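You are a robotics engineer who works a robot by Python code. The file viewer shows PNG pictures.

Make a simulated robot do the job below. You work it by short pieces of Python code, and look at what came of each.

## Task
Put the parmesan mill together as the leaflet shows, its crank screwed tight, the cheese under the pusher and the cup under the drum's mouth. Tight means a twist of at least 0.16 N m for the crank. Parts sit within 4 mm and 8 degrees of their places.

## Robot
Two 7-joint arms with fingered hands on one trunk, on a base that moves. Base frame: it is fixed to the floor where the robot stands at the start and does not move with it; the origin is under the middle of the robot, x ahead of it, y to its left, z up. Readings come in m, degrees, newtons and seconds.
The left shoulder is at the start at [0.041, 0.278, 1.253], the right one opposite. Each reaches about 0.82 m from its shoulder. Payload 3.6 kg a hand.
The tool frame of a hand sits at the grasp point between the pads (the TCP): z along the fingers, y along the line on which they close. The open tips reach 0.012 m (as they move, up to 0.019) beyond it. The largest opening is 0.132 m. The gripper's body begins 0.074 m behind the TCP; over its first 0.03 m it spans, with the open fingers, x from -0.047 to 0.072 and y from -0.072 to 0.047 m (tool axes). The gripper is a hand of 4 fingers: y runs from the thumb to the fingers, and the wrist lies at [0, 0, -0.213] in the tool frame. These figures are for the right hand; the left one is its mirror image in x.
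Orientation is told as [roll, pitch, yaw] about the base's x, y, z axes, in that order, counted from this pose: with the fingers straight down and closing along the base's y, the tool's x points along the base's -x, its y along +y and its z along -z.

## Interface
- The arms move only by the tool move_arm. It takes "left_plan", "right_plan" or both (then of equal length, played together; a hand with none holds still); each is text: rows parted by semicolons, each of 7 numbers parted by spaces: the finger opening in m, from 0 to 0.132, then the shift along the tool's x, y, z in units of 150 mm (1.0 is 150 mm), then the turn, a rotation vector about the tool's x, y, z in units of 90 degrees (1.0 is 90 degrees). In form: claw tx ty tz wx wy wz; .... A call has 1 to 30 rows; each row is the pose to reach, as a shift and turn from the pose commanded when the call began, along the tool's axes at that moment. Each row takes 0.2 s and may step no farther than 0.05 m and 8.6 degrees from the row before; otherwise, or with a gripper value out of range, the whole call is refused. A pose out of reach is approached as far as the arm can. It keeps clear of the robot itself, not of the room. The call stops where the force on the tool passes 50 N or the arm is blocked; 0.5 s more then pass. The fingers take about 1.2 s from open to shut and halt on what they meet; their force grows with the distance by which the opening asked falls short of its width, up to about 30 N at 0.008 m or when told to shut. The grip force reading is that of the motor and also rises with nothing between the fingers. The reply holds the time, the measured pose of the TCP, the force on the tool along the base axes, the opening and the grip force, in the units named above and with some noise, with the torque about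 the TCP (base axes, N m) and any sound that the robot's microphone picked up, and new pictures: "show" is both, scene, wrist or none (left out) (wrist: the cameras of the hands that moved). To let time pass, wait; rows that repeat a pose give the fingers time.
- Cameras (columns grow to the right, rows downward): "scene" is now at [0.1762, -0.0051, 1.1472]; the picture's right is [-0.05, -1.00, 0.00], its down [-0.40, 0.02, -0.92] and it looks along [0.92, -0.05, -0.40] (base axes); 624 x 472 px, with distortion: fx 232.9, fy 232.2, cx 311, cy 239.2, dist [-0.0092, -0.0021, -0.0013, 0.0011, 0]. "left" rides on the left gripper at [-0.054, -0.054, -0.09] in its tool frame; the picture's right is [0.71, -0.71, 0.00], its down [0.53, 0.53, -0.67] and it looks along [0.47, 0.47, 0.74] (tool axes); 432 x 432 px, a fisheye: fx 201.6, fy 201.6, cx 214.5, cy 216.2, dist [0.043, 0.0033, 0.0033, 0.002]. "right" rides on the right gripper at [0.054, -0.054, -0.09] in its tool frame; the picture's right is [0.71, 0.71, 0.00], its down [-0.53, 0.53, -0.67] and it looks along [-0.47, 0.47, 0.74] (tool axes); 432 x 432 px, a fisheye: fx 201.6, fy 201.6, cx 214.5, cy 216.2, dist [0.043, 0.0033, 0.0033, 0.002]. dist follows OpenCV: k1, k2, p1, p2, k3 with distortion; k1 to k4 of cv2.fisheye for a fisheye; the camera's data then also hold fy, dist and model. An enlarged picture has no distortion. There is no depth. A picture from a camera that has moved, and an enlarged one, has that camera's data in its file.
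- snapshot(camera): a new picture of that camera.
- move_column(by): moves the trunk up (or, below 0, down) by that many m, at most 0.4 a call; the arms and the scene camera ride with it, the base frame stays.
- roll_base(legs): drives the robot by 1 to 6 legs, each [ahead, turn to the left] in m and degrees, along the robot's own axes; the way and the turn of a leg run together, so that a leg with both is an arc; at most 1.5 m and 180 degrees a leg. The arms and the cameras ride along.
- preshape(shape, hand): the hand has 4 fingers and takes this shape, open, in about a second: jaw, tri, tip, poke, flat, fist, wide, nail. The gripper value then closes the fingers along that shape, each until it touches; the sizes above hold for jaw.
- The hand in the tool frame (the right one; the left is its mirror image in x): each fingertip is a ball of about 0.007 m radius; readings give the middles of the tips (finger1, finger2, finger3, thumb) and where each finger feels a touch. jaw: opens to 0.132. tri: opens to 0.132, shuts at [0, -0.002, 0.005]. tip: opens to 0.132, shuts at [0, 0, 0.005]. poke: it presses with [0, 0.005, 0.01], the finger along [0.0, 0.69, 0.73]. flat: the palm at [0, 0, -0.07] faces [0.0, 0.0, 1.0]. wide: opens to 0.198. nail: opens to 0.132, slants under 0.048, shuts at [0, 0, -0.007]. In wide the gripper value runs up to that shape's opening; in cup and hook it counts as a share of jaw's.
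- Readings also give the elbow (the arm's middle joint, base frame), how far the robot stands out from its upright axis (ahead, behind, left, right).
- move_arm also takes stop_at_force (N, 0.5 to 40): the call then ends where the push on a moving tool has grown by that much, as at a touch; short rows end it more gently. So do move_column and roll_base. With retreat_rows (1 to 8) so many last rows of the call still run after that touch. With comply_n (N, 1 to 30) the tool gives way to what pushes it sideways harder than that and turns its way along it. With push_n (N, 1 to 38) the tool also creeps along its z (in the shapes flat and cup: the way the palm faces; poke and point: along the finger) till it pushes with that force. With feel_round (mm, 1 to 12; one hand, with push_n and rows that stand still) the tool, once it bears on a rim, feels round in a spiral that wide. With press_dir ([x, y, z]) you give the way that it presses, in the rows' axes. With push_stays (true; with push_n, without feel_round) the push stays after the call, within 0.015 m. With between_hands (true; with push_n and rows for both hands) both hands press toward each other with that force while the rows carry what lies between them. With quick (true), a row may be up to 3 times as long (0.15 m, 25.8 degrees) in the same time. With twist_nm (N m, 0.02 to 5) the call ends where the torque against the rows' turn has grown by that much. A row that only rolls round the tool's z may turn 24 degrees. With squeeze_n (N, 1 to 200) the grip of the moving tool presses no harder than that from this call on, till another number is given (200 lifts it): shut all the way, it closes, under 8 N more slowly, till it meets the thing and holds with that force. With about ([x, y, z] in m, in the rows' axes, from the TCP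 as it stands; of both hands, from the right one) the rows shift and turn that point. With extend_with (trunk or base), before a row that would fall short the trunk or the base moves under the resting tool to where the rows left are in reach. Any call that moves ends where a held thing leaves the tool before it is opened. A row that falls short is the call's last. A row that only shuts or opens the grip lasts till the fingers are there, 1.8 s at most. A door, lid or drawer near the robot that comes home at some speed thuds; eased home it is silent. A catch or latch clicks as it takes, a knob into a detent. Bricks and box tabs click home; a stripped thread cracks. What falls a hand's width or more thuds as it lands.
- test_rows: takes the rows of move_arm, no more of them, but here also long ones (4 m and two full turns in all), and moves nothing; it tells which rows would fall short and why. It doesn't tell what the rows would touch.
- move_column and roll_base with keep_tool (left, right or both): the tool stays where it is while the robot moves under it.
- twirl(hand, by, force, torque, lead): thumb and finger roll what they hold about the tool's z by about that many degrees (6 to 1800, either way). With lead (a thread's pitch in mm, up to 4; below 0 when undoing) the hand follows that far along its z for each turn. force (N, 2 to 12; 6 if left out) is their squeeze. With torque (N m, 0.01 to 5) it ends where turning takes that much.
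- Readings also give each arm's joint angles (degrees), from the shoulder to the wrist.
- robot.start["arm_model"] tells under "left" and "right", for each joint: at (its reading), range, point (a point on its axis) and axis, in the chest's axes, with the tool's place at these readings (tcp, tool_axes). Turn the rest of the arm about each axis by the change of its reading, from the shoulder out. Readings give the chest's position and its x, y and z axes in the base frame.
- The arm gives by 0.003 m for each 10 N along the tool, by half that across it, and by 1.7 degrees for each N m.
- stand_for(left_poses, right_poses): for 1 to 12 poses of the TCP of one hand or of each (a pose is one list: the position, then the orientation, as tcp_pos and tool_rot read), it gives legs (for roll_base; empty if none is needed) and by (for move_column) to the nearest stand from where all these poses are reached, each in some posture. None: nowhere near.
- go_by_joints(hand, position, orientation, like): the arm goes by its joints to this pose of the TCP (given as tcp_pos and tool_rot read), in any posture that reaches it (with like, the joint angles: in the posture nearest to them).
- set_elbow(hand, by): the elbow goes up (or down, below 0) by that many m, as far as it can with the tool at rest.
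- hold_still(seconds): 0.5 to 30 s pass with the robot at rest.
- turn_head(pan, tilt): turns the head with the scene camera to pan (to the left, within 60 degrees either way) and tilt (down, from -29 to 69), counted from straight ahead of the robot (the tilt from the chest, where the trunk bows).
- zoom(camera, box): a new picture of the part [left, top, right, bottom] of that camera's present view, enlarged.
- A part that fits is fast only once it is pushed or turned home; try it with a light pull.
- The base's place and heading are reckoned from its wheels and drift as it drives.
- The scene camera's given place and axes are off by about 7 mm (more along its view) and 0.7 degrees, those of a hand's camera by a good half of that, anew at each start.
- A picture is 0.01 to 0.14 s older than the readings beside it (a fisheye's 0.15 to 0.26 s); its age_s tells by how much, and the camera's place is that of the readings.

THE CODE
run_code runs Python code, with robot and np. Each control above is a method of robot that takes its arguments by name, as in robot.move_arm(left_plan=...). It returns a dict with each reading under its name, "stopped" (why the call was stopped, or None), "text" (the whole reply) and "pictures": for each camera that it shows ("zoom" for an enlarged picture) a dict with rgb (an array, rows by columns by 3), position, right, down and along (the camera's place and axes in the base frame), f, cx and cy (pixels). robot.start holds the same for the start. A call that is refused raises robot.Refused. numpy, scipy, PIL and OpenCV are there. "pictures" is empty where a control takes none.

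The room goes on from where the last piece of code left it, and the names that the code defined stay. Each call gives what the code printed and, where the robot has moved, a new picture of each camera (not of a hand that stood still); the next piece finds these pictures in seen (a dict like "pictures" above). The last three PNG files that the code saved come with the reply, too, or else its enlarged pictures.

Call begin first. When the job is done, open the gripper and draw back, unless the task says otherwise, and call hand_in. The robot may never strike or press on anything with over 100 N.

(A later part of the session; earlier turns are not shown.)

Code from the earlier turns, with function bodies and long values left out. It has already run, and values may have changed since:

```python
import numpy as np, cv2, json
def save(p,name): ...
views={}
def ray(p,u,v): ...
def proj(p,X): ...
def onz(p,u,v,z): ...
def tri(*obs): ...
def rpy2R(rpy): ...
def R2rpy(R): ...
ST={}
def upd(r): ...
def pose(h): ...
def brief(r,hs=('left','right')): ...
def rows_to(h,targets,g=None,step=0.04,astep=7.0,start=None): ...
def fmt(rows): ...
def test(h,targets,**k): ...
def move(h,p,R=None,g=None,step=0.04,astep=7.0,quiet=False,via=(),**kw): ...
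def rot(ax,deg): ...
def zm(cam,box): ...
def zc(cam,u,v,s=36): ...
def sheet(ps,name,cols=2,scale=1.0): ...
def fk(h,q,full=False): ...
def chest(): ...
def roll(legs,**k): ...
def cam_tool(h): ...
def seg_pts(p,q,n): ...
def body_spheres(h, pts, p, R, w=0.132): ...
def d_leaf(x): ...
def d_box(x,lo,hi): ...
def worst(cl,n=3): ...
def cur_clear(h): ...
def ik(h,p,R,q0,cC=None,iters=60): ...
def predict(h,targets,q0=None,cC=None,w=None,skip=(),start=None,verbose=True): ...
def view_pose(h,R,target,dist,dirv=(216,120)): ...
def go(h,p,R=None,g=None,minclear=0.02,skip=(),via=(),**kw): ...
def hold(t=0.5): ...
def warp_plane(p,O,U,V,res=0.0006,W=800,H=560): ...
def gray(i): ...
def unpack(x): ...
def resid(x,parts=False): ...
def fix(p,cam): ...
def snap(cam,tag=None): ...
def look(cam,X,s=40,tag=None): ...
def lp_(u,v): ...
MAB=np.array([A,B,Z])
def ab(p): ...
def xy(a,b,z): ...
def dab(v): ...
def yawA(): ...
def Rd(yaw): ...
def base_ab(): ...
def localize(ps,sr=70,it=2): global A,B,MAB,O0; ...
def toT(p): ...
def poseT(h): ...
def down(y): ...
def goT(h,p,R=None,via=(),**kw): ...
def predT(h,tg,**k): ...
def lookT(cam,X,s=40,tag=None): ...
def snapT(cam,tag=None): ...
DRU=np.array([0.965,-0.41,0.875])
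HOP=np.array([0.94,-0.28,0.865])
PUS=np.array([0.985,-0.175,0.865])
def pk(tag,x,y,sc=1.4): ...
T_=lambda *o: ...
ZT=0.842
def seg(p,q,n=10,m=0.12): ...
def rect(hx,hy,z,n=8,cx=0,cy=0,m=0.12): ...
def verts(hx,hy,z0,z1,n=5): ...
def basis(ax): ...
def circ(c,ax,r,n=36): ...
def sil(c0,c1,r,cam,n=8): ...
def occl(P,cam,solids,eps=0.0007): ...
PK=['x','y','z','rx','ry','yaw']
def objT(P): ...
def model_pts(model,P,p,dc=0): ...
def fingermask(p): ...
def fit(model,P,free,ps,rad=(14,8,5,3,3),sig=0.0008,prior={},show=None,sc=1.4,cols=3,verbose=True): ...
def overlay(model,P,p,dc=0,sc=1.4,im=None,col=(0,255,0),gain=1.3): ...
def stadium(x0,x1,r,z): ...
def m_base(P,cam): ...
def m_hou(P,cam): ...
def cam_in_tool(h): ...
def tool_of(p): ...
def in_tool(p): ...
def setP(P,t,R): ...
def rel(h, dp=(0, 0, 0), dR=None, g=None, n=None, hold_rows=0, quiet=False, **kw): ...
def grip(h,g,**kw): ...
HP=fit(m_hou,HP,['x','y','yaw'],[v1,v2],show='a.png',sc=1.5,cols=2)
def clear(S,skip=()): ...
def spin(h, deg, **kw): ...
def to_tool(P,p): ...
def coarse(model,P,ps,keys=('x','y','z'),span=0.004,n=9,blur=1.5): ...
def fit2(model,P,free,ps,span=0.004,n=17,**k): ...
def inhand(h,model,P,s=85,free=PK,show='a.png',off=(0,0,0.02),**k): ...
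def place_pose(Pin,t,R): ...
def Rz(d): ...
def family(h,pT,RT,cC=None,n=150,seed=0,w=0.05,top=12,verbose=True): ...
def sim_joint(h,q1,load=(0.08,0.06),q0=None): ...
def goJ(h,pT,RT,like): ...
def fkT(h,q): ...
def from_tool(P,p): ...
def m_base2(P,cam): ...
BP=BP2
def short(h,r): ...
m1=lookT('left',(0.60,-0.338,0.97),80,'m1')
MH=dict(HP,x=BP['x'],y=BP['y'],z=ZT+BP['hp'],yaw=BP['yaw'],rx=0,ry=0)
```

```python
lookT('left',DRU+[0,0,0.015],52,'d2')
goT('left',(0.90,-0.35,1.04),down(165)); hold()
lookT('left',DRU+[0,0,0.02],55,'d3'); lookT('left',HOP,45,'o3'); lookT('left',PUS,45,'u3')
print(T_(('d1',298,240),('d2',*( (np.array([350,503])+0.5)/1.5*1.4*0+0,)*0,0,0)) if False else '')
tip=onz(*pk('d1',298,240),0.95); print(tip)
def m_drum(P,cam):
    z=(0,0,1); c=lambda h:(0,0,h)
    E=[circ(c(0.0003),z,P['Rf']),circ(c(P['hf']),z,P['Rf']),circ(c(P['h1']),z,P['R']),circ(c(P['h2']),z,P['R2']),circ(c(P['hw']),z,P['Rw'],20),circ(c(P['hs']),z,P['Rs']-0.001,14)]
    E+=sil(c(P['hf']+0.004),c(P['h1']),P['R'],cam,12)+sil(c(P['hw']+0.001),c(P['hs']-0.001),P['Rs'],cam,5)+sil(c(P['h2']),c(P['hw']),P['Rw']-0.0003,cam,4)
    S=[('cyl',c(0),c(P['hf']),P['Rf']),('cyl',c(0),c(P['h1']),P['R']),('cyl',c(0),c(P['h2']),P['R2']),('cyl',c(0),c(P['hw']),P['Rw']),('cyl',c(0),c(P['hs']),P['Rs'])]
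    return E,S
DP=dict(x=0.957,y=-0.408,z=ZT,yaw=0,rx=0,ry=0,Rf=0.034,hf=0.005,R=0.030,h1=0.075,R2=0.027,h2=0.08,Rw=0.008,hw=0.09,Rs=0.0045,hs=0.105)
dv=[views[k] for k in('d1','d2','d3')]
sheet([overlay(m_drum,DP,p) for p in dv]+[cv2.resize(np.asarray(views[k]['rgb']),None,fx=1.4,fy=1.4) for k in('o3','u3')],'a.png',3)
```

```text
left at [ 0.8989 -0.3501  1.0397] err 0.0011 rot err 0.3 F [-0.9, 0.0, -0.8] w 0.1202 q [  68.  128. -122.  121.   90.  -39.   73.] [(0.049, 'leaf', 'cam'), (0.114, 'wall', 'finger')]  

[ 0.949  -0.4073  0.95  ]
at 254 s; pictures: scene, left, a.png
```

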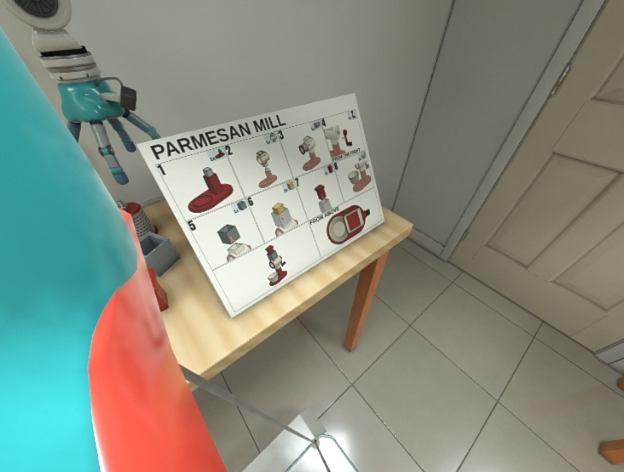

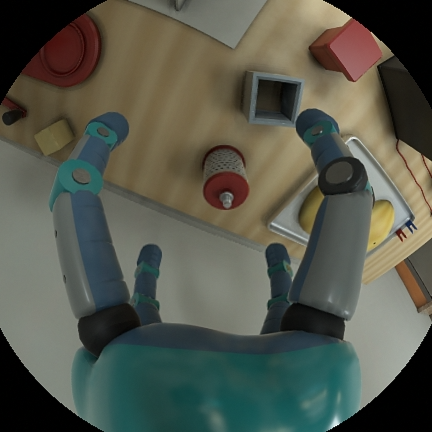

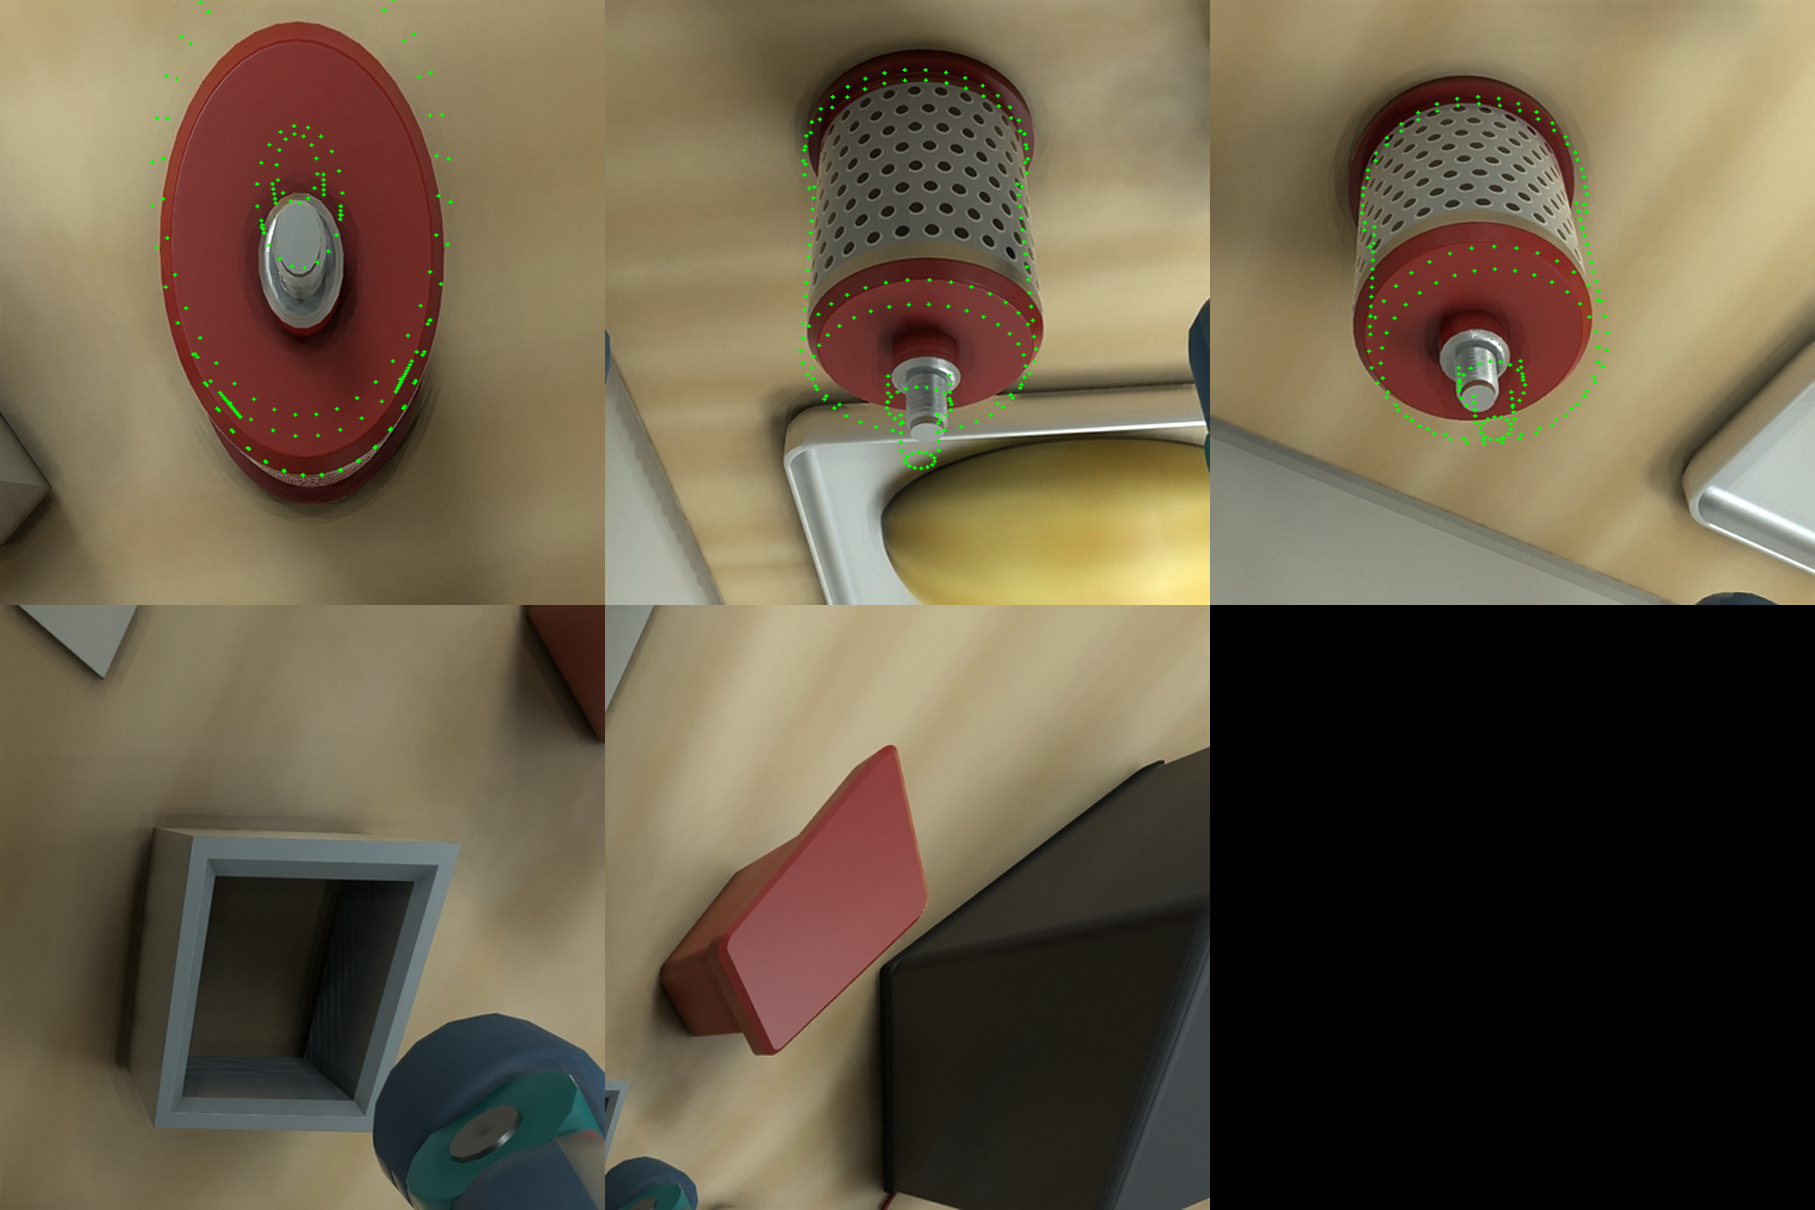

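```python
print('stud tip',T_(('d1',298,240),('d2',925,433),('d3',1477,396)),'washer',T_(('d1',301,260),('d2',926,378),('d3',1475,356)))
DP.update(x=0.949,y=-0.4065,hs=0.1045,R=0.0295,Rf=0.0345)
dv[0]=dict(dv[0]); dv[0]['position']=views['d1']['position']+[0.0,0.002,0]
DP=fit2(m_drum,DP,['x','y','Rf','hf','R','h1','R2','h2','Rw','hw','Rs','hs'],dv,sig=0.0015,rad=(8,6,4,3,2,2),show='a.png',cols=3)
for o in [(('o3',192,836),('o1',1088,465)),(('o3',461,843),('o1',982,351)),(('o3',156,1127),('o1',1150,390))]: print('hopper',T_(*o))
print(onz(*pk('o2',812,424,1.5),0.905),onz(*pk('o2',1110,301,1.5),0.905),onz(*pk('o2',750,237,1.5),ZT),onz(*pk('o2',997,119,1.5),ZT))
print('pusher',[onz(*pk('u3',u,v),0.917) for u,v in[(892,742),(930,908),(770,1057),(718,940)]],[onz(*pk('o1',u,v),0.917) for u,v in[(660,181),(792,191),(914,382),(797,374)]])
```

```text
stud tip (array([ 0.9507, -0.4062,  0.9428]), [0.0011, 0.0009, 0.0012]) washer (array([ 0.9511, -0.4061,  0.9272]), [0.0013, 0.0009, 0.0011])
x=0.9500(0.0009) y=-0.4052(0.0009) Rf=0.0339(0.0002) hf=0.0003(0.0004) R=0.0297(0.0001) h1=0.0741(0.0004) R2=0.0267(0.0001) h2=0.0781(0.0004) Rw=0.0085(0.0001) hw=0.0865(0.0004) Rs=0.0049(0.0001) hs=0.1019(0.0004)
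 n [176, 170, 186] view shifts mm [[-0.4, 0.1, 1.1], [0.6, 0.5, -0.6], [-0.2, -0.6, -0.1]]
hopper (array([ 0.9017, -0.2698,  0.8956]), [0.0004, 0.0004])
hopper (array([ 0.9519, -0.2423,  0.8966]), [0.0008, 0.0008])
hopper (array([ 0.9301, -0.3206,  0.8943]), [0.0008, 0.0008])
[ 0.9243 -0.3217  0.905 ] [ 0.8976 -0.273   0.905 ] [ 0.9284 -0.3198  0.842 ] [ 0.9011 -0.2704  0.842 ]
pusher [array([ 0.949 , -0.1543,  0.917 ]), array([ 0.9984, -0.1609,  0.917 ]), array([ 0.9901, -0.2107,  0.917 ]), array([ 0.9402, -0.2027,  0.917 ])] [array([ 1.0002, -0.1689,  0.917 ]), array([ 0.9937, -0.216 ,  0.917 ]), array([ 0.9415, -0.2156,  0.917 ]), array([ 0.9493, -0.1622,  0.917 ])]
at 254 s; pictures: a.png
```

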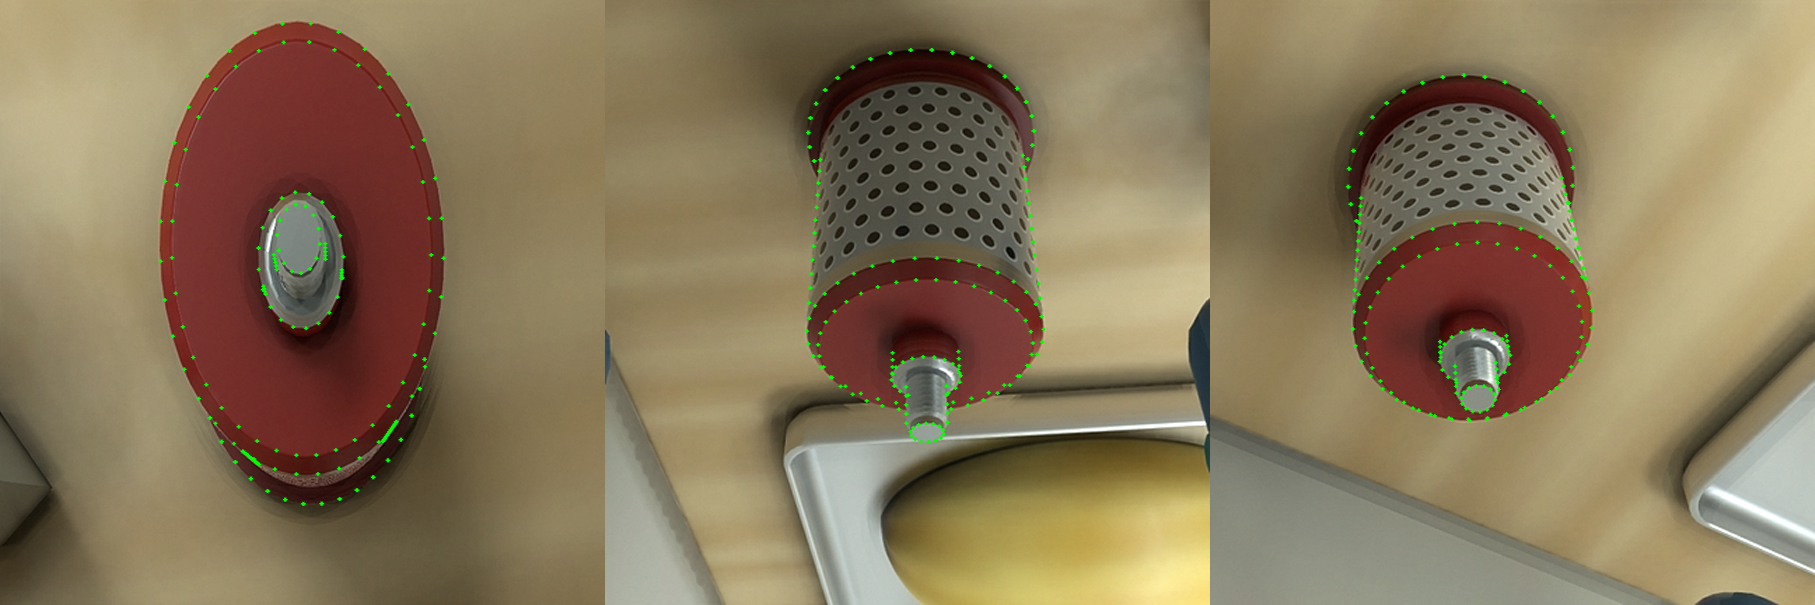

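```python
DP.update(hf=0.004)
goT('left',(0.80,-0.36,1.22),down(110),via=[((0.89,-0.38,1.16),down(150))])
goT('left',(0.64,-0.05,1.28),down(80),g=0.10)
print(ab(ST['left_elbow']),ab(ST['right_elbow']),ST['stands out'])
upd(robot.turn_head(pan=-40,tilt=42))
r=roll([[0,133]]); hold()
localize([look('scene',xy(0.67,-0.13,0.97),110)])
```

```text
left at [ 0.7996 -0.3584  1.2204] err 0.0017 rot err 0.2 F [-0.3, -0.2, 0.2] w 0.1202 q [ 75. 130. -87. 114. 108. -78.  16.] [(0.108, 'wall', 'finger'), (0.13, 'leaf', 'finger')]  
left at [ 0.6449 -0.0508  1.2779] err 0.0054 rot err 0.3 F [0.2, 0.0, 1.1] w 0.0989 q [ 93.  79. -73. 118. 110. -92.  48.] [(0.187, 'wall', 'elbow'), (0.192, 'leaf', 'finger')]  
[ 0.82   -0.2807  1.4718] [0.7597 0.7315 1.4792] [0.453, 0.26, 0.589, 0.559]
t=267.0 stopped=None
  stops so far: 1
base (0.951, 0.185, -45.7)
localize n 57 shift mm [13.8 -3.3] deg 1.90 res 0.43
localize n 30 shift mm [-0.1  0.3] deg -0.06 res 0.08
base (0.953, 0.185, -47.3)
at 267 s; pictures: scene, right, left, 386_zoom.png
```

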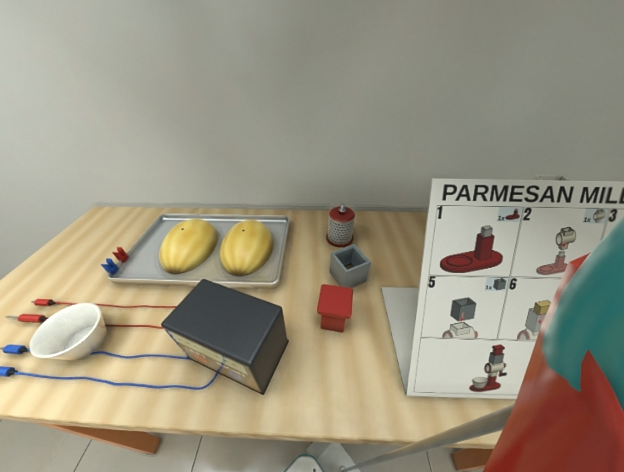

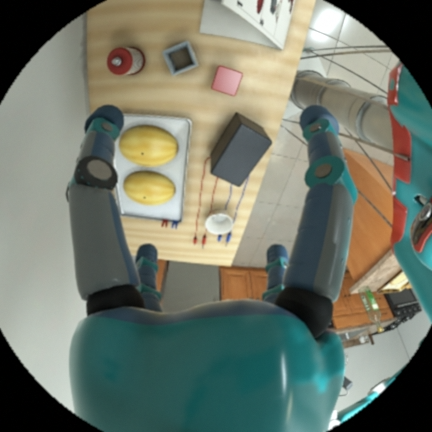

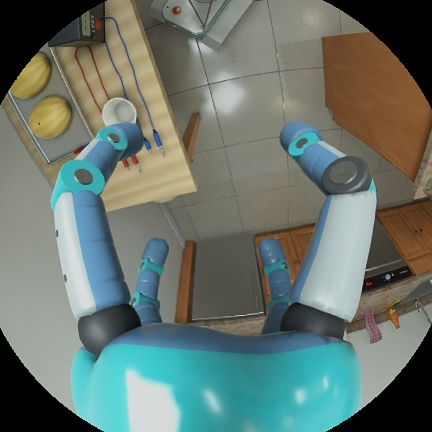

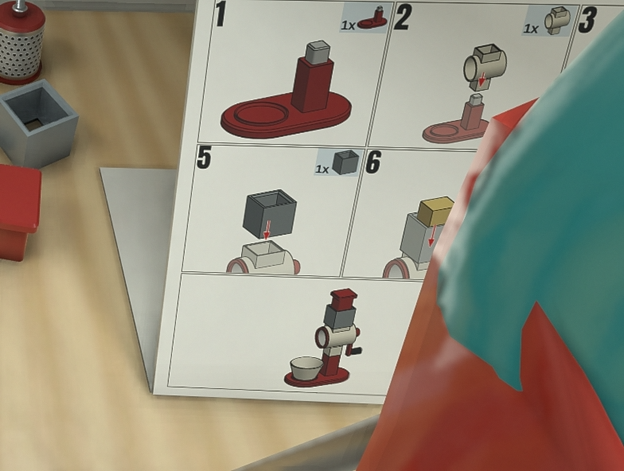

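```python
views['front2']=snapT('scene'); lookT('scene',(1.37,-0.11,0.87),50,'cup1'); lookT('scene',PUS,40,'u4'); lookT('scene',HOP,36,'o4'); sd_=lookT('scene',(0.95,-0.405,0.89),36)
print(poseT('right')[0],R2rpy(poseT('right')[1]),ST['right_joint angles'])
predT('right',[((0.95,-0.40,1.15),down(20)),((0.95,-0.405,0.91),down(20))],w=0.085)
goT('right',(0.95,-0.40,1.15),down(20),g=0.085)
goT('right',(0.95,-0.405,1.0),down(20)); hold()
v=lookT('right',(0.95,-0.405,0.90),60)
Dv=fit2(m_drum,DP,['x','y','z'],[v],sig=1e-5,show='a.png',sc=2,cols=1)
print(tool_of(v)[0],R2rpy(tool_of(v)[1]))
```

```text
[ 1.0116 -0.204   1.2713] [ -0.      0.1   -37.507] [96.5, 72.2, -71.5, 129.6, -67.8, 88.9, 158.4]
right pred err 0.0000 q [  53.   63.  -86.   86. -100.   55.   59.] elbow [ 0.726 -0.334  1.292] [(0.029, 'wall', 'cam'), (0.044, 'fruit', 'finger'), (0.054, 'table', 'finger')]
right at [ 0.9573 -0.3998  1.1492] err 0.0074 rot err 0.4 F [0.2, 0.3, 0.5] w 0.0846 q [ 72.  82. -75. 106. -84.  80.  61.] [(0.035, 'wall', 'cam'), (0.146, 'leaf', 'finger')]  
right at [ 0.9502 -0.4041  0.9995] err 0.0010 rot err 0.2 F [0.4, -0.5, -0.1] w 0.0846 q [ 60.  73. -82.  97. -95.  64.  61.] [(0.029, 'wall', 'cam'), (0.083, 'fruit', 'finger')]  
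x=0.9543(0.0001) y=-0.4064(0.0001) z=0.8417(0.0003)
 n [177] view shifts mm [[0.0, -0.0, 0.0]]
[ 0.9519 -0.4048  0.9992] [ 0.0384  0.0839 19.9241]
at 272 s; pictures: scene, right, left, a.png
```

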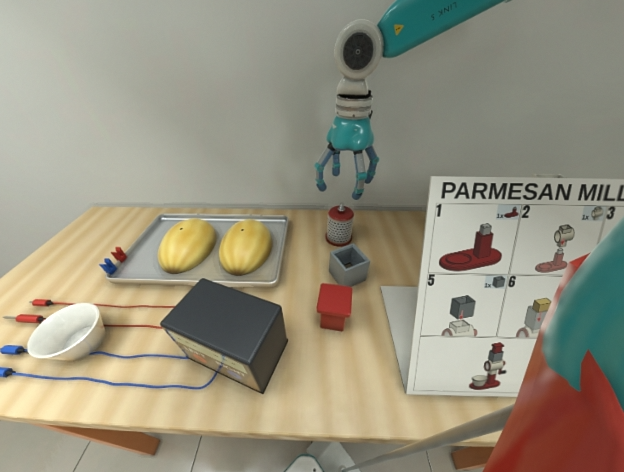

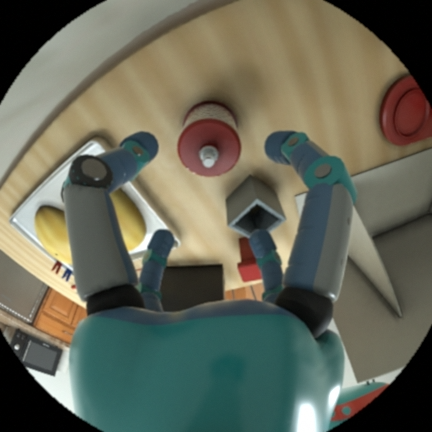

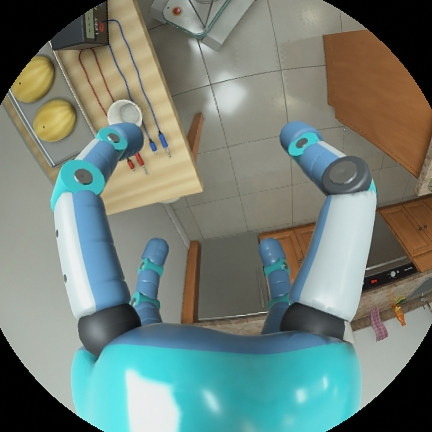

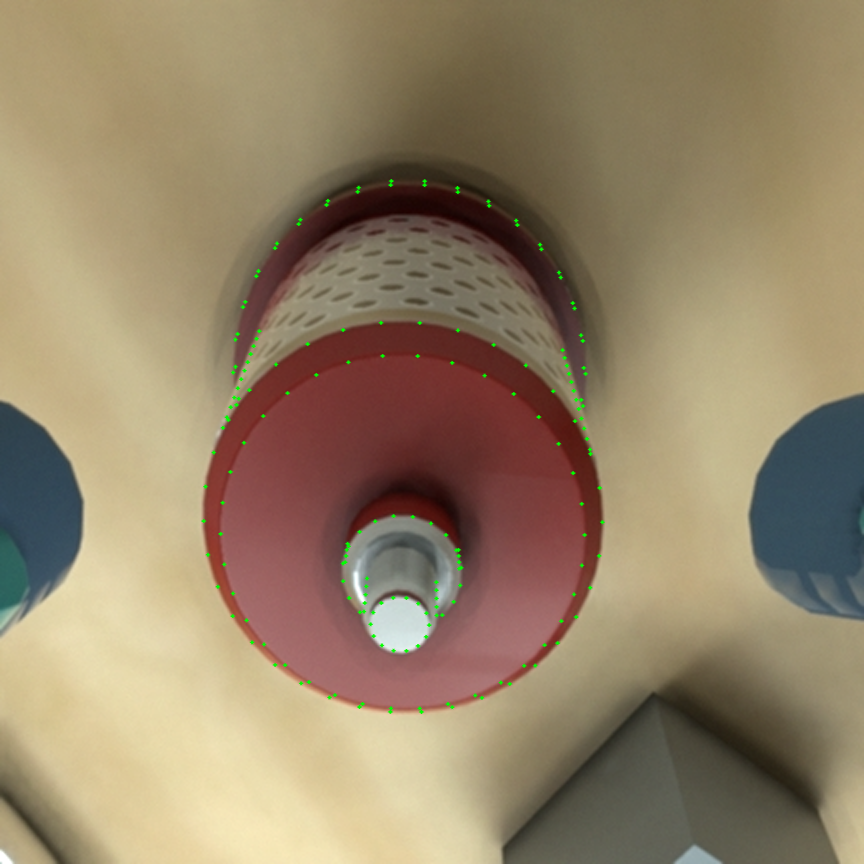

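```python
rel('right',(0.0024,-0.0016,-0.05),n=4)
rel('right',(0,0,-0.044),stop_at_force=3); hold()
v=lookT('right',(0.953,-0.406,0.905),70)
Dv=fit2(m_drum,Dv,['x','y','z'],[v],sig=1e-5,n=9)
d=objT(Dv)[0]-tool_of(v)[0]; print(d)
assert np.linalg.norm(d[:2])<0.004
rel('right',(d[0],d[1],0))
r=grip('right',0.045,squeeze_n=22); print(r.get('right_touch'))
r=rel('right',(0,0.004,0.04),n=4,hold_rows=3); print(r.get('right_touch'))
DI,vh=inhand('right',m_drum,to_tool(Dv,v),free=['x','y','z','rx','ry'],s=75,off=(0,0,0))
```

```text
right [ 0.9526 -0.4064  0.9473] rpy [ 0.1  0.1 19.9] F [-0.  -0.1 -0.2] T [-0.03  0.04 -0.03] w 0.0846 gf 0.0  
right [ 0.9525 -0.4061  0.9065] rpy [-0.  -0.1 20. ] F [-1.5  0.2  0.2] T [-0.03 -0.01  0.  ] w 0.0846 gf 0.1  
x=0.9539(0.0001) y=-0.4053(0.0001) z=0.8420(0.0001)
 n [154] view shifts mm [[0.0, 0.0, -0.0]]
[ 0.     -0.0001 -0.0662]
right [ 0.9525 -0.4063  0.9069] rpy [-0.  -0.1 20. ] F [0.3 0.3 0.1] T [ 0.02 -0.   -0.03] w 0.0846 gf 0.0  
right [ 0.9525 -0.4064  0.9065] rpy [-0.  -0.1 20. ] F [ 0.1 -0.   0.1] T [ 0.02 -0.02 -0.02] w 0.0558 gf 22.5  
[[0.0304, 0.0, 0.0042], [-0.0001, 0.0295, 0.005], [-0.03, -0.0005, 0.0039], [-0.0003, -0.0294, 0.0038]]
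right [ 0.9531 -0.4034  0.9467] rpy [-0.  -0.1 20. ] F [ 0.  -0.1 -0.4] T [ 0.    0.01 -0.04] w 0.0558 gf 21.7  
[[0.0308, -0.0002, 0.0042], [0.0006, 0.0301, 0.0051], [-0.0297, -0.0003, 0.0038], [-0.0003, -0.0292, 0.0046]]
x=-0.0004(0.0002) y=0.0008(0.0002) z=0.0654(0.0002) rx=180.37(0.15) ry=0.06(0.11)
 n [123] view shifts mm [[-0.0, 0.0, 0.0]]
at 279 s; pictures: scene, right, a.png
```

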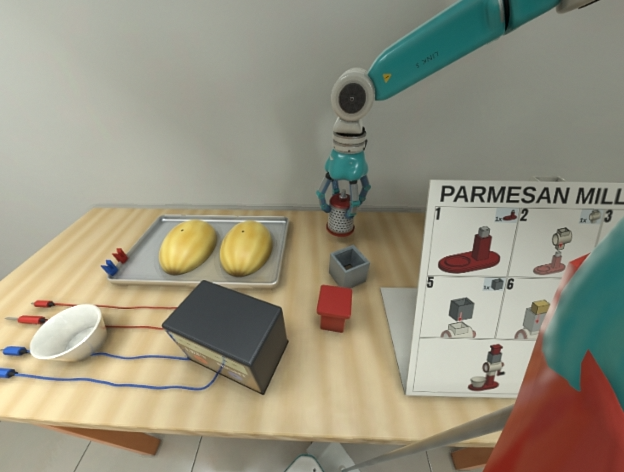

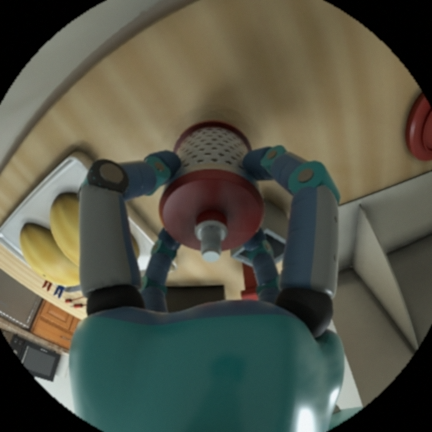

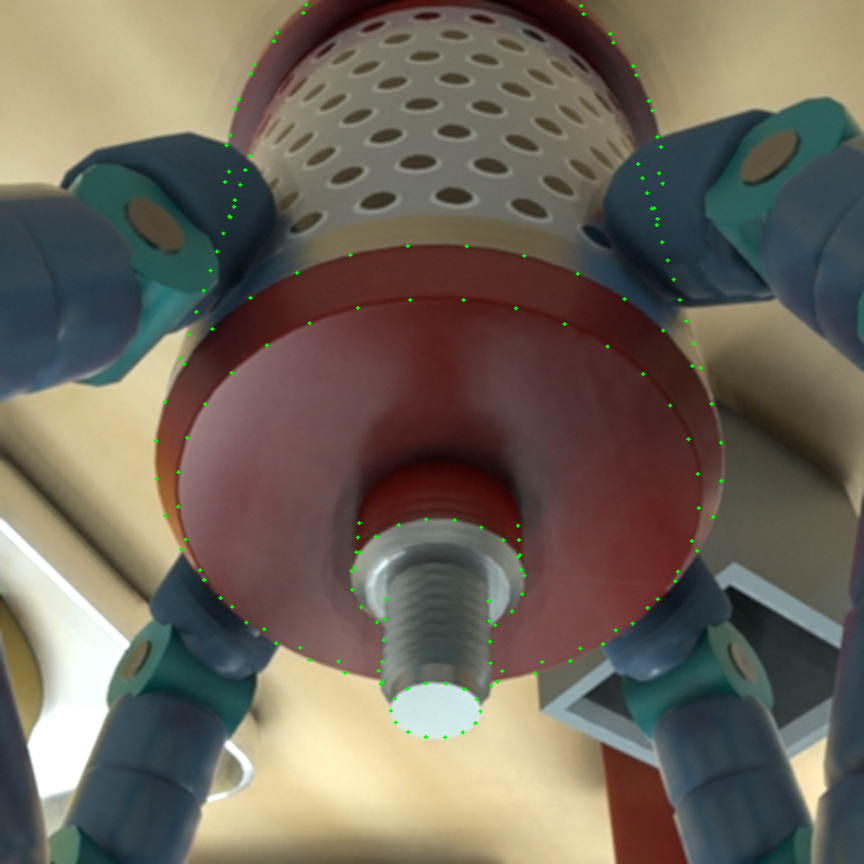

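```python
def Rzc(h,z,c):
    z=np.asarray(z,float); z=z/np.linalg.norm(z); c=np.asarray(c,float); c=c-z*(c@z); c/=np.linalg.norm(c); e=np.cross(z,c); k=np.sqrt(0.5)
    x,y=((e-c)*k,(-c-e)*k) if h=='left' else ((c+e)*k,(e-c)*k)
    return np.array([x,y,z]).T
def rob():
    a,b,hd=base_ab(); t=np.radians(hd); return np.array([a,b,0]),np.array([np.cos(t),np.sin(t),0]),np.array([-np.sin(t),np.cos(t),0])
def stand(a,b,hd,zc_=1.361):
    return xy(a,b,zc_),MAB.T@Rz(hd)
goT('right',(1.0,-0.30,1.27),down(0),via=[((0.955,-0.38,1.10),down(20))],step=0.03)
r=roll([[-0.2,0]])
o,fx,fy=rob(); Hc=o+0.43*fx+[0,0,1.2]; print(Hc)
for cam in ([0,0,1],-fx,fx):
    print('right cam',np.round(cam,1)); predT('right',[(Hc-0.05*fy,Rzc('right',fy,cam))])
    print('left cam',np.round(cam,1)); predT('left',[(Hc+0.12*fy,Rzc('left',-fy,cam))])
for cam in ([0,0,1],[0,-1,1]):
    print('insertion',cam); family('left',(0.68,-0.338,0.9894),Rzc('left',(-1,0,0),cam),cC=stand(1.15,0.245,180,1.28),top=8)
```

```text
right at [ 0.9997 -0.2973  1.2695] err 0.0028 rot err 0.2 F [0.1, -0.2, -1.4] w 0.0554 q [ 89.  79. -70. 117. -72.  93. 101.] [(0.142, 'wall', 'elbow'), (0.189, 'leaf', 'finger')]  {'right_touch': [[0.0293, -0.0001, 0.0041], [0.0, 0.0301, 0.0051], [-0.0295, -0.0002, 0.0043], [-0.0001, -0.0296, 0.0039]]}
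t=284.6 stopped=None
  right_touch: [[0.0289, 0.0004, 0.0037], [0.0006, 0.029, 0.0048], [-0.0297, 0.0002, 0.0038], [-0.0006, -0.0291, 0.0043]]
  stops so far: 1
base (0.82, 0.328, -47.3)
[1.1116 0.012  1.2   ]
right cam [0 0 1]
right pred err 0.0409 q [  62.   56.  -81.  101. -164.  -35.    9.] elbow [ 0.65  -0.199  1.304] [(0.057, 'leaf', 'wrist'), (0.193, 'box', 'wrist'), (0.223, 'gus', 'fore')]
left cam [0 0 1]
left pred err 0.0002 q [ 39.  59. -52. 100. 164. -46.  36.] elbow [1.338 0.523 1.245] [(0.215, 'box', 'finger'), (0.264, 'island', 'elbow'), (0.315, 'table', 'finger')]
right cam [-0.7  0.7 -0. ]
right pred err 0.0000 q [ 48.  51. -61. 101. -14.  35. 124.] elbow [ 0.633 -0.18   1.243] [(0.057, 'leaf', 'wrist'), (0.193, 'box', 'wrist'), (0.224, 'gus', 'wrist')]
left cam [-0.7  0.7 -0. ]
left pred err 0.0001 q [ 35.  55. -44. 100. 155. -48. -47.] elbow [1.327 0.525 1.221] [(0.215, 'box', 'finger'), (0.245, 'island', 'elbow'), (0.315, 'table', 'finger')]
right cam [ 0.7 -0.7  0. ]
right pred err 0.0001 q [ 33.  39. -37. 100. -49.  46. -30.] elbow [ 0.633 -0.133  1.164] [(0.029, 'leaf', 'elbow'), (0.164, 'gus', 'elbow'), (0.193, 'box', 'wrist')]
left cam [ 0.7 -0.7  0. ]
left pred err 0.0002 q [ 39.  59. -52. 100. 164. -46. 126.] elbow [1.338 0.523 1.245] [(0.215, 'box', 'finger'), (0.264, 'island', 'elbow'), (0.315, 'table', 'finger')]
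insertion [0, 0, 1]
margin 59 [  -5.   70.  -30.   85. -103.  -35.  -51.] elbow [ 1.125 -0.327  1.162] [(0.092, 'table', 'fore'), (0.097, 'fruit', 'fore')]
margin 59 [  4.  77. -48.  85. -92. -45. -53.] elbow [ 1.098 -0.337  1.194] [(0.092, 'table', 'fore'), (0.097, 'gus2', 'knuckle')]
margin 58 [ 14.  81. -65.  86. -86. -51. -53.] elbow [ 1.074 -0.339  1.215] [(0.092, 'table', 'fore'), (0.096, 'leaf', 'fore')]
margin 58 [ 25.  83. -81.  86. -81. -57. -52.] elbow [ 1.052 -0.338  1.231] [(0.092, 'leaf', 'fore'), (0.092, 'table', 'fore')]
margin 53 [ 34.  83. -93.  86. -77. -62. -51.] elbow [ 1.035 -0.335  1.241] [(0.087, 'leaf', 'fore'), (0.092, 'table', 'fore')]
margin 47 [ -5.  24.  30.  85. 109. -31.  50.] elbow [ 1.135 -0.18   1.002] [(-0.028, 'box', 'elbow'), (0.025, 'fruit', 'fore')]
margin 45 [ -10.   62.  -16.   84. -119.  -26.  -44.] elbow [ 1.146 -0.31   1.127] [(0.081, 'fruit', 'fore'), (0.092, 'table', 'fore')]
margin 45 [  4.  77. -48.  85.  88.  44. 127.] elbow [ 1.098 -0.337  1.193] [(0.092, 'table', 'fore'), (0.097, 'gus2', 'knuckle')]
insertion [0, -1, 1]
margin 59 [  -6.   69.  -28.   85. -105.  -34.   -5.] elbow [ 1.128 -0.325  1.157] [(0.092, 'table', 'fore'), (0.095, 'fruit', 'fore')]
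margin 59 [  5.  78. -50.  85. -91. -45.  -8.] elbow [ 1.095 -0.337  1.196] [(0.092, 'table', 'fore'), (0.098, 'gus2', 'wrist')]
margin 58 [ 19.  82. -71.  86. -83. -54.  -7.] elbow [ 1.065 -0.339  1.222] [(0.092, 'table', 'fore'), (0.095, 'leaf', 'fore')]
margin 57 [ 27.  83. -84.  86. -80. -58.  -7.] elbow [ 1.048 -0.337  1.234] [(0.091, 'leaf', 'fore'), (0.092, 'table', 'fore')]
margin 56 [ -10.   36.   16.   84.  -41.   20. -102.] elbow [ 1.157 -0.227  1.033] [(0.008, 'box', 'elbow'), (0.041, 'fruit', 'fore')]
margin 55 [ -11.   39.   12.   84.  -27.   17. -113.] elbow [ 1.16  -0.24   1.044] [(0.023, 'box', 'elbow'), (0.047, 'fruit', 'fore')]
margin 51 [ -7.  28.  25.  85. -63.  27. -88.] elbow [ 1.144 -0.196  1.011] [(-0.019, 'box', 'elbow'), (0.028, 'fruit', 'fore')]
margin 49 [ -6.  26.  28.  85. 112. -29.  94.] elbow [ 1.139 -0.187  1.006] [(-0.024, 'box', 'elbow'), (0.026, 'fruit', 'fore')]
at 285 s; pictures: scene, right, left
```

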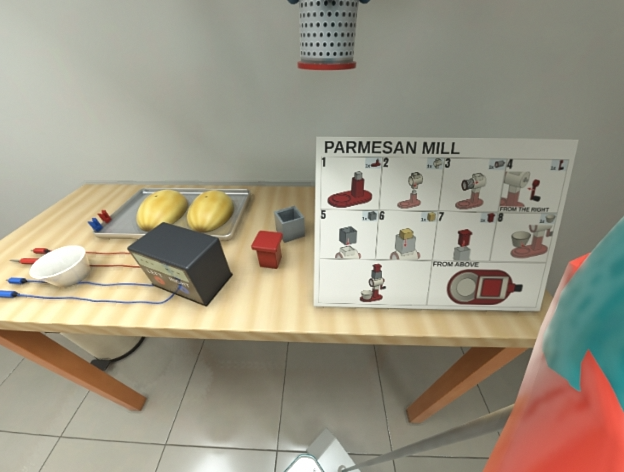

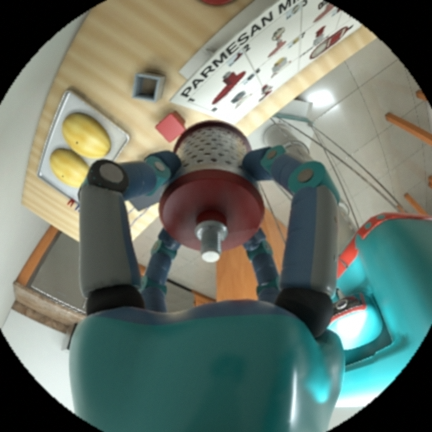

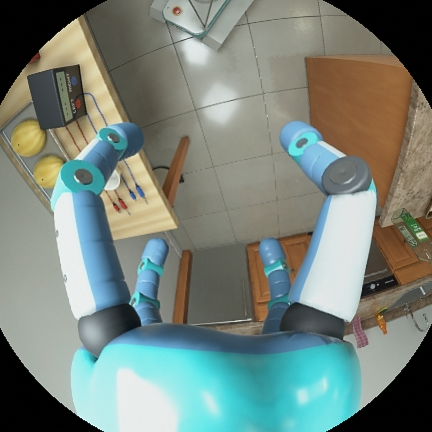

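```python
def follow(h,q1,n=None,minclear=0.03,load=None):
    q0=np.array(ST[h+'_joint angles']); q1=np.array(q1,float); n=n or int(np.ceil(np.abs(q1-q0).max()/12))
    c,C=chest(); best={}; wp=[]
    p0,Ra=fkT(h,q0); pm,Rm=poseT(h)
    for t in np.linspace(0,1,n+1)[1:]:
        q=q0+(q1-q0)*t; p,R,pts,_=fk(h,q,True); p=c+C@p; R=C@R
        S=body_spheres(h,pts@C.T+c,p,R,ST[h+'_gripper_width'])
        if load: S.append(('load',p+R@[0,0,load[0]],load[1]))
        for k,v in clear(S).items():
            if k not in best or v[0]<best[k][0]: best[k]=v
        wp.append((p,R))
    print('path',worst(best)); assert worst(best)[0][0]>minclear
    while wp:
        k=len(wp)
        while len(rows_to(h,wp[:k],step=0.04,astep=8))>30: k-=1
        r=move(h,*wp[k-1],via=wp[:k-1],astep=8,quiet=True); short(h,r); wp=wp[k:]
        if r['stopped']: break
    print('  q',ST[h+'_joint angles'],cur_clear(h)); return r
upd(robot.turn_head(pan=0,tilt=10))
Hc=o+0.43*fx+[0,0,1.28]
Rr=Rzc('right',fy,-fx+[0,0,-0.6])
goT('right',Hc-0.06*fy,Rr,astep=6)
Rl=Rzc('left',-fy,-fx+[0,0,0.8])
F=family('left',Hc+0.15*fy,Rl,top=8)
```

```text
right at [ 1.0691 -0.0274  1.2805] err 0.0021 rot err 0.1 F [-0.2, 0.9, -0.8] w 0.0558 q [ 52.  56. -54. 108. -19.  33. 108.] [(0.106, 'leaf', 'elbow'), (0.271, 'box', 'cam')]  {'right_touch': [[0.0297, 0.0, 0.0036], [0.0008, 0.0302, 0.0039], [-0.0297, 0.0001, 0.0046], [0.0003, -0.0286, 0.0041]]}
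margin 38 [  85.   75. -106.  105.   32.   53.  134.] elbow [1.358 0.507 1.426] [(0.315, 'box', 'finger'), (0.389, 'island', 'shoulder')]
margin 37 [ 27.  41. -11. 104. 127. -65.  24.] elbow [1.29  0.508 1.164] [(0.222, 'island', 'elbow'), (0.315, 'box', 'finger')]
margin 35 [ 26.  26.   3. 104. 112. -80.  33.] elbow [1.246 0.46  1.121] [(0.244, 'island', 'elbow'), (0.315, 'box', 'finger')]
margin 31 [ 75.  75. -92. 106.  23.  50. 141.] elbow [1.36  0.521 1.399] [(0.315, 'box', 'finger'), (0.386, 'island', 'shoulder')]
margin 28 [  95.   72. -119.  105.   40.   57.  127.] elbow [1.353 0.49  1.452] [(0.315, 'box', 'finger'), (0.392, 'island', 'shoulder')]
margin 26 [  26.   24.    5.  104.  -69.   82. -146.] elbow [1.24  0.453 1.117] [(0.249, 'island', 'elbow'), (0.315, 'box', 'finger')]
margin 25 [  97.   71. -122.  105. -139.  -58.  -54.] elbow [1.352 0.485 1.457] [(0.315, 'box', 'finger'), (0.393, 'island', 'shoulder')]
margin 22 [ 31.  53. -23. 104. 142. -56.  13.] elbow [1.319 0.533 1.212] [(0.233, 'island', 'elbow'), (0.315, 'box', 'finger')]
at 290 s; pictures: scene, right
```

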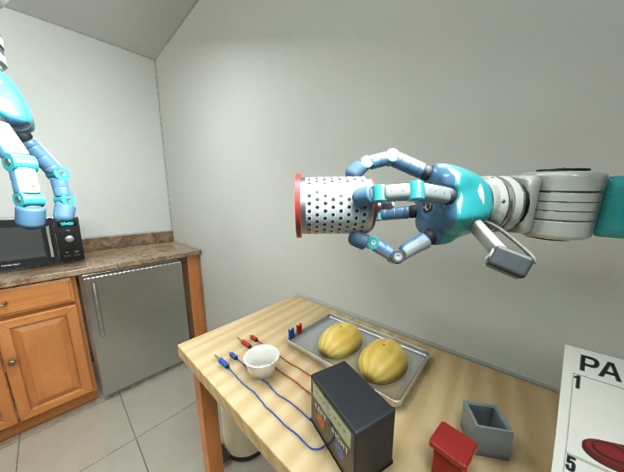

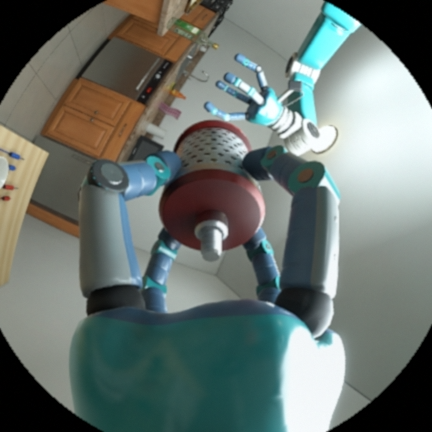

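```python
q1,e=ik('left',xy(*(Hc+0.15*fy)),MAB.T@Rl,[80,75,-100,105,28,52,137]); print(q1,e)
q0=np.array(ST['left_joint angles'])
path=np.array([fkT('left',q0+(q1-q0)*t)[0] for t in np.linspace(0,1,11)])
print(np.c_[(path-o)@fx,(path-o)@fy,path[:,2]].round(2).tolist())
assert ((path-o)@fy).min()>0.12
follow('left',q1); hold()
```

```text
[ 80.7653  75.1273 -99.5407 105.5177  27.9298  51.4469 136.8497] 8.439494540805408e-05
[[0.38, 0.28, 1.28], [0.43, 0.26, 1.27], [0.48, 0.25, 1.26], [0.52, 0.23, 1.27], [0.55, 0.22, 1.28], [0.57, 0.2, 1.29], [0.57, 0.18, 1.3], [0.55, 0.17, 1.3], [0.52, 0.15, 1.3], [0.48, 0.15, 1.29], [0.43, 0.15, 1.28]]
path [(0.289, 'box', 'finger'), (0.387, 'table', 'finger'), (0.388, 'island', 'shoulder')]
left [1.2224 0.1155 1.2815] rpy [ 91.2 -83.5 131.5] F [ 0.7  0.5 -0.2] T [0.04 0.   0.02] w 0.0989 gf 0.1  
  q [31.2, 55.1, -24.7, 105.0, 144.0, -54.3, 11.9] [(0.237, 'island', 'elbow'), (0.296, 'box', 'finger'), (0.391, 'table', 'finger')]
at 296 s; pictures: scene, left
```

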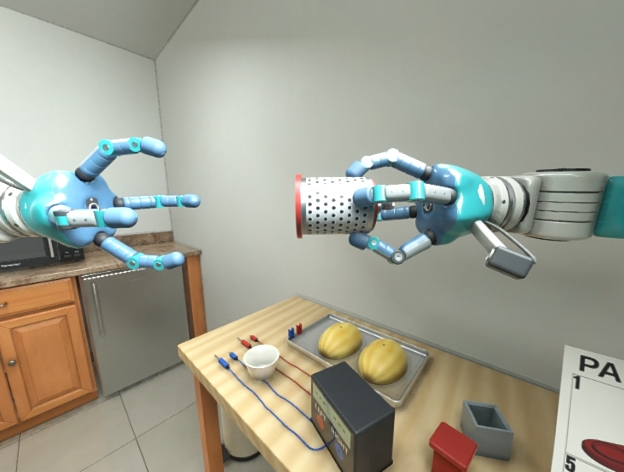

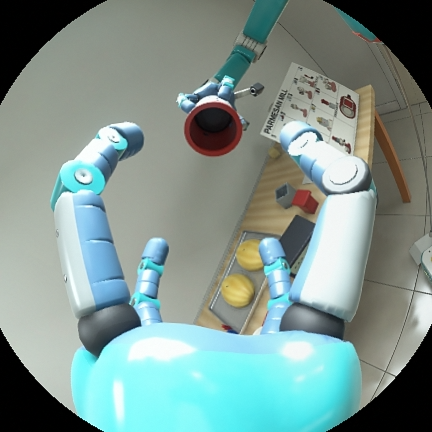

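```python
def m_drum(P,cam):
    z=(0,0,1); c=lambda h:(0,0,h)
    E=[circ(c(P['h0']),z,P['Rf']),circ(c(P['hf']),z,P['Rf']),circ(c(P['h1']),z,P['R']),circ(c(P['h2']),z,P['R2']),circ(c(P['hw']),z,P['Rw'],20),circ(c(P['hs']),z,P['Rs']-0.001,14),circ(c(0),z,P['Ri'])]
    E+=sil(c(P['hf']+0.004),c(P['h1']),P['R'],cam,12)+sil(c(P['hw']+0.001),c(P['hs']-0.001),P['Rs'],cam,5)+sil(c(P['h2']),c(P['hw']),P['Rw']-0.0003,cam,4)
    S=[('cyl',c(0),c(P['hf']),P['Rf']),('cyl',c(0),c(P['h1']),P['R']),('cyl',c(0),c(P['h2']),P['R2']),('cyl',c(0),c(P['hw']),P['Rw']),('cyl',c(0),c(P['hs']),P['Rs'])]
    return E,S
for P_ in (DP,DI): P_.update(h0=0.0005,Ri=0.027)
r=rel('left',-0.10*fy,n=5); hold()
DI,vr=inhand('right',m_drum,DI,free=['x','y','z','rx','ry'],s=75,off=(0,0,0),show=None)
Dw=from_tool(DI,vr); t,R=objT(Dw); print(t,R[:,2],fy)
vl=lookT('left',t+0.02*R[:,2],70); vs=lookT('scene',t+0.04*R[:,2],60)
def reparam(P,zdir):
    return P
sheet([overlay(m_drum,Dw,vl,gain=1),overlay(m_drum,Dw,vs,gain=1)],'a.png',2)
```

```text
left [1.1478 0.0463 1.2809] rpy [ 90.6 -83.5 132. ] F [0.5 0.2 0.4] T [-0.02 -0.01 -0.01] w 0.0989 gf 0.0  
x=0.0000(0.0003) y=0.0005(0.0002) z=0.0653(0.0001) rx=180.09(0.15) ry=-0.02(0.16)
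 n [116] view shifts mm [[-0.0, 0.0, 0.0]]
[1.115  0.0159 1.2809] [-0.7361 -0.6768  0.0019] [0.7349 0.6782 0.    ]
at 298 s; pictures: scene, left, a.png
```

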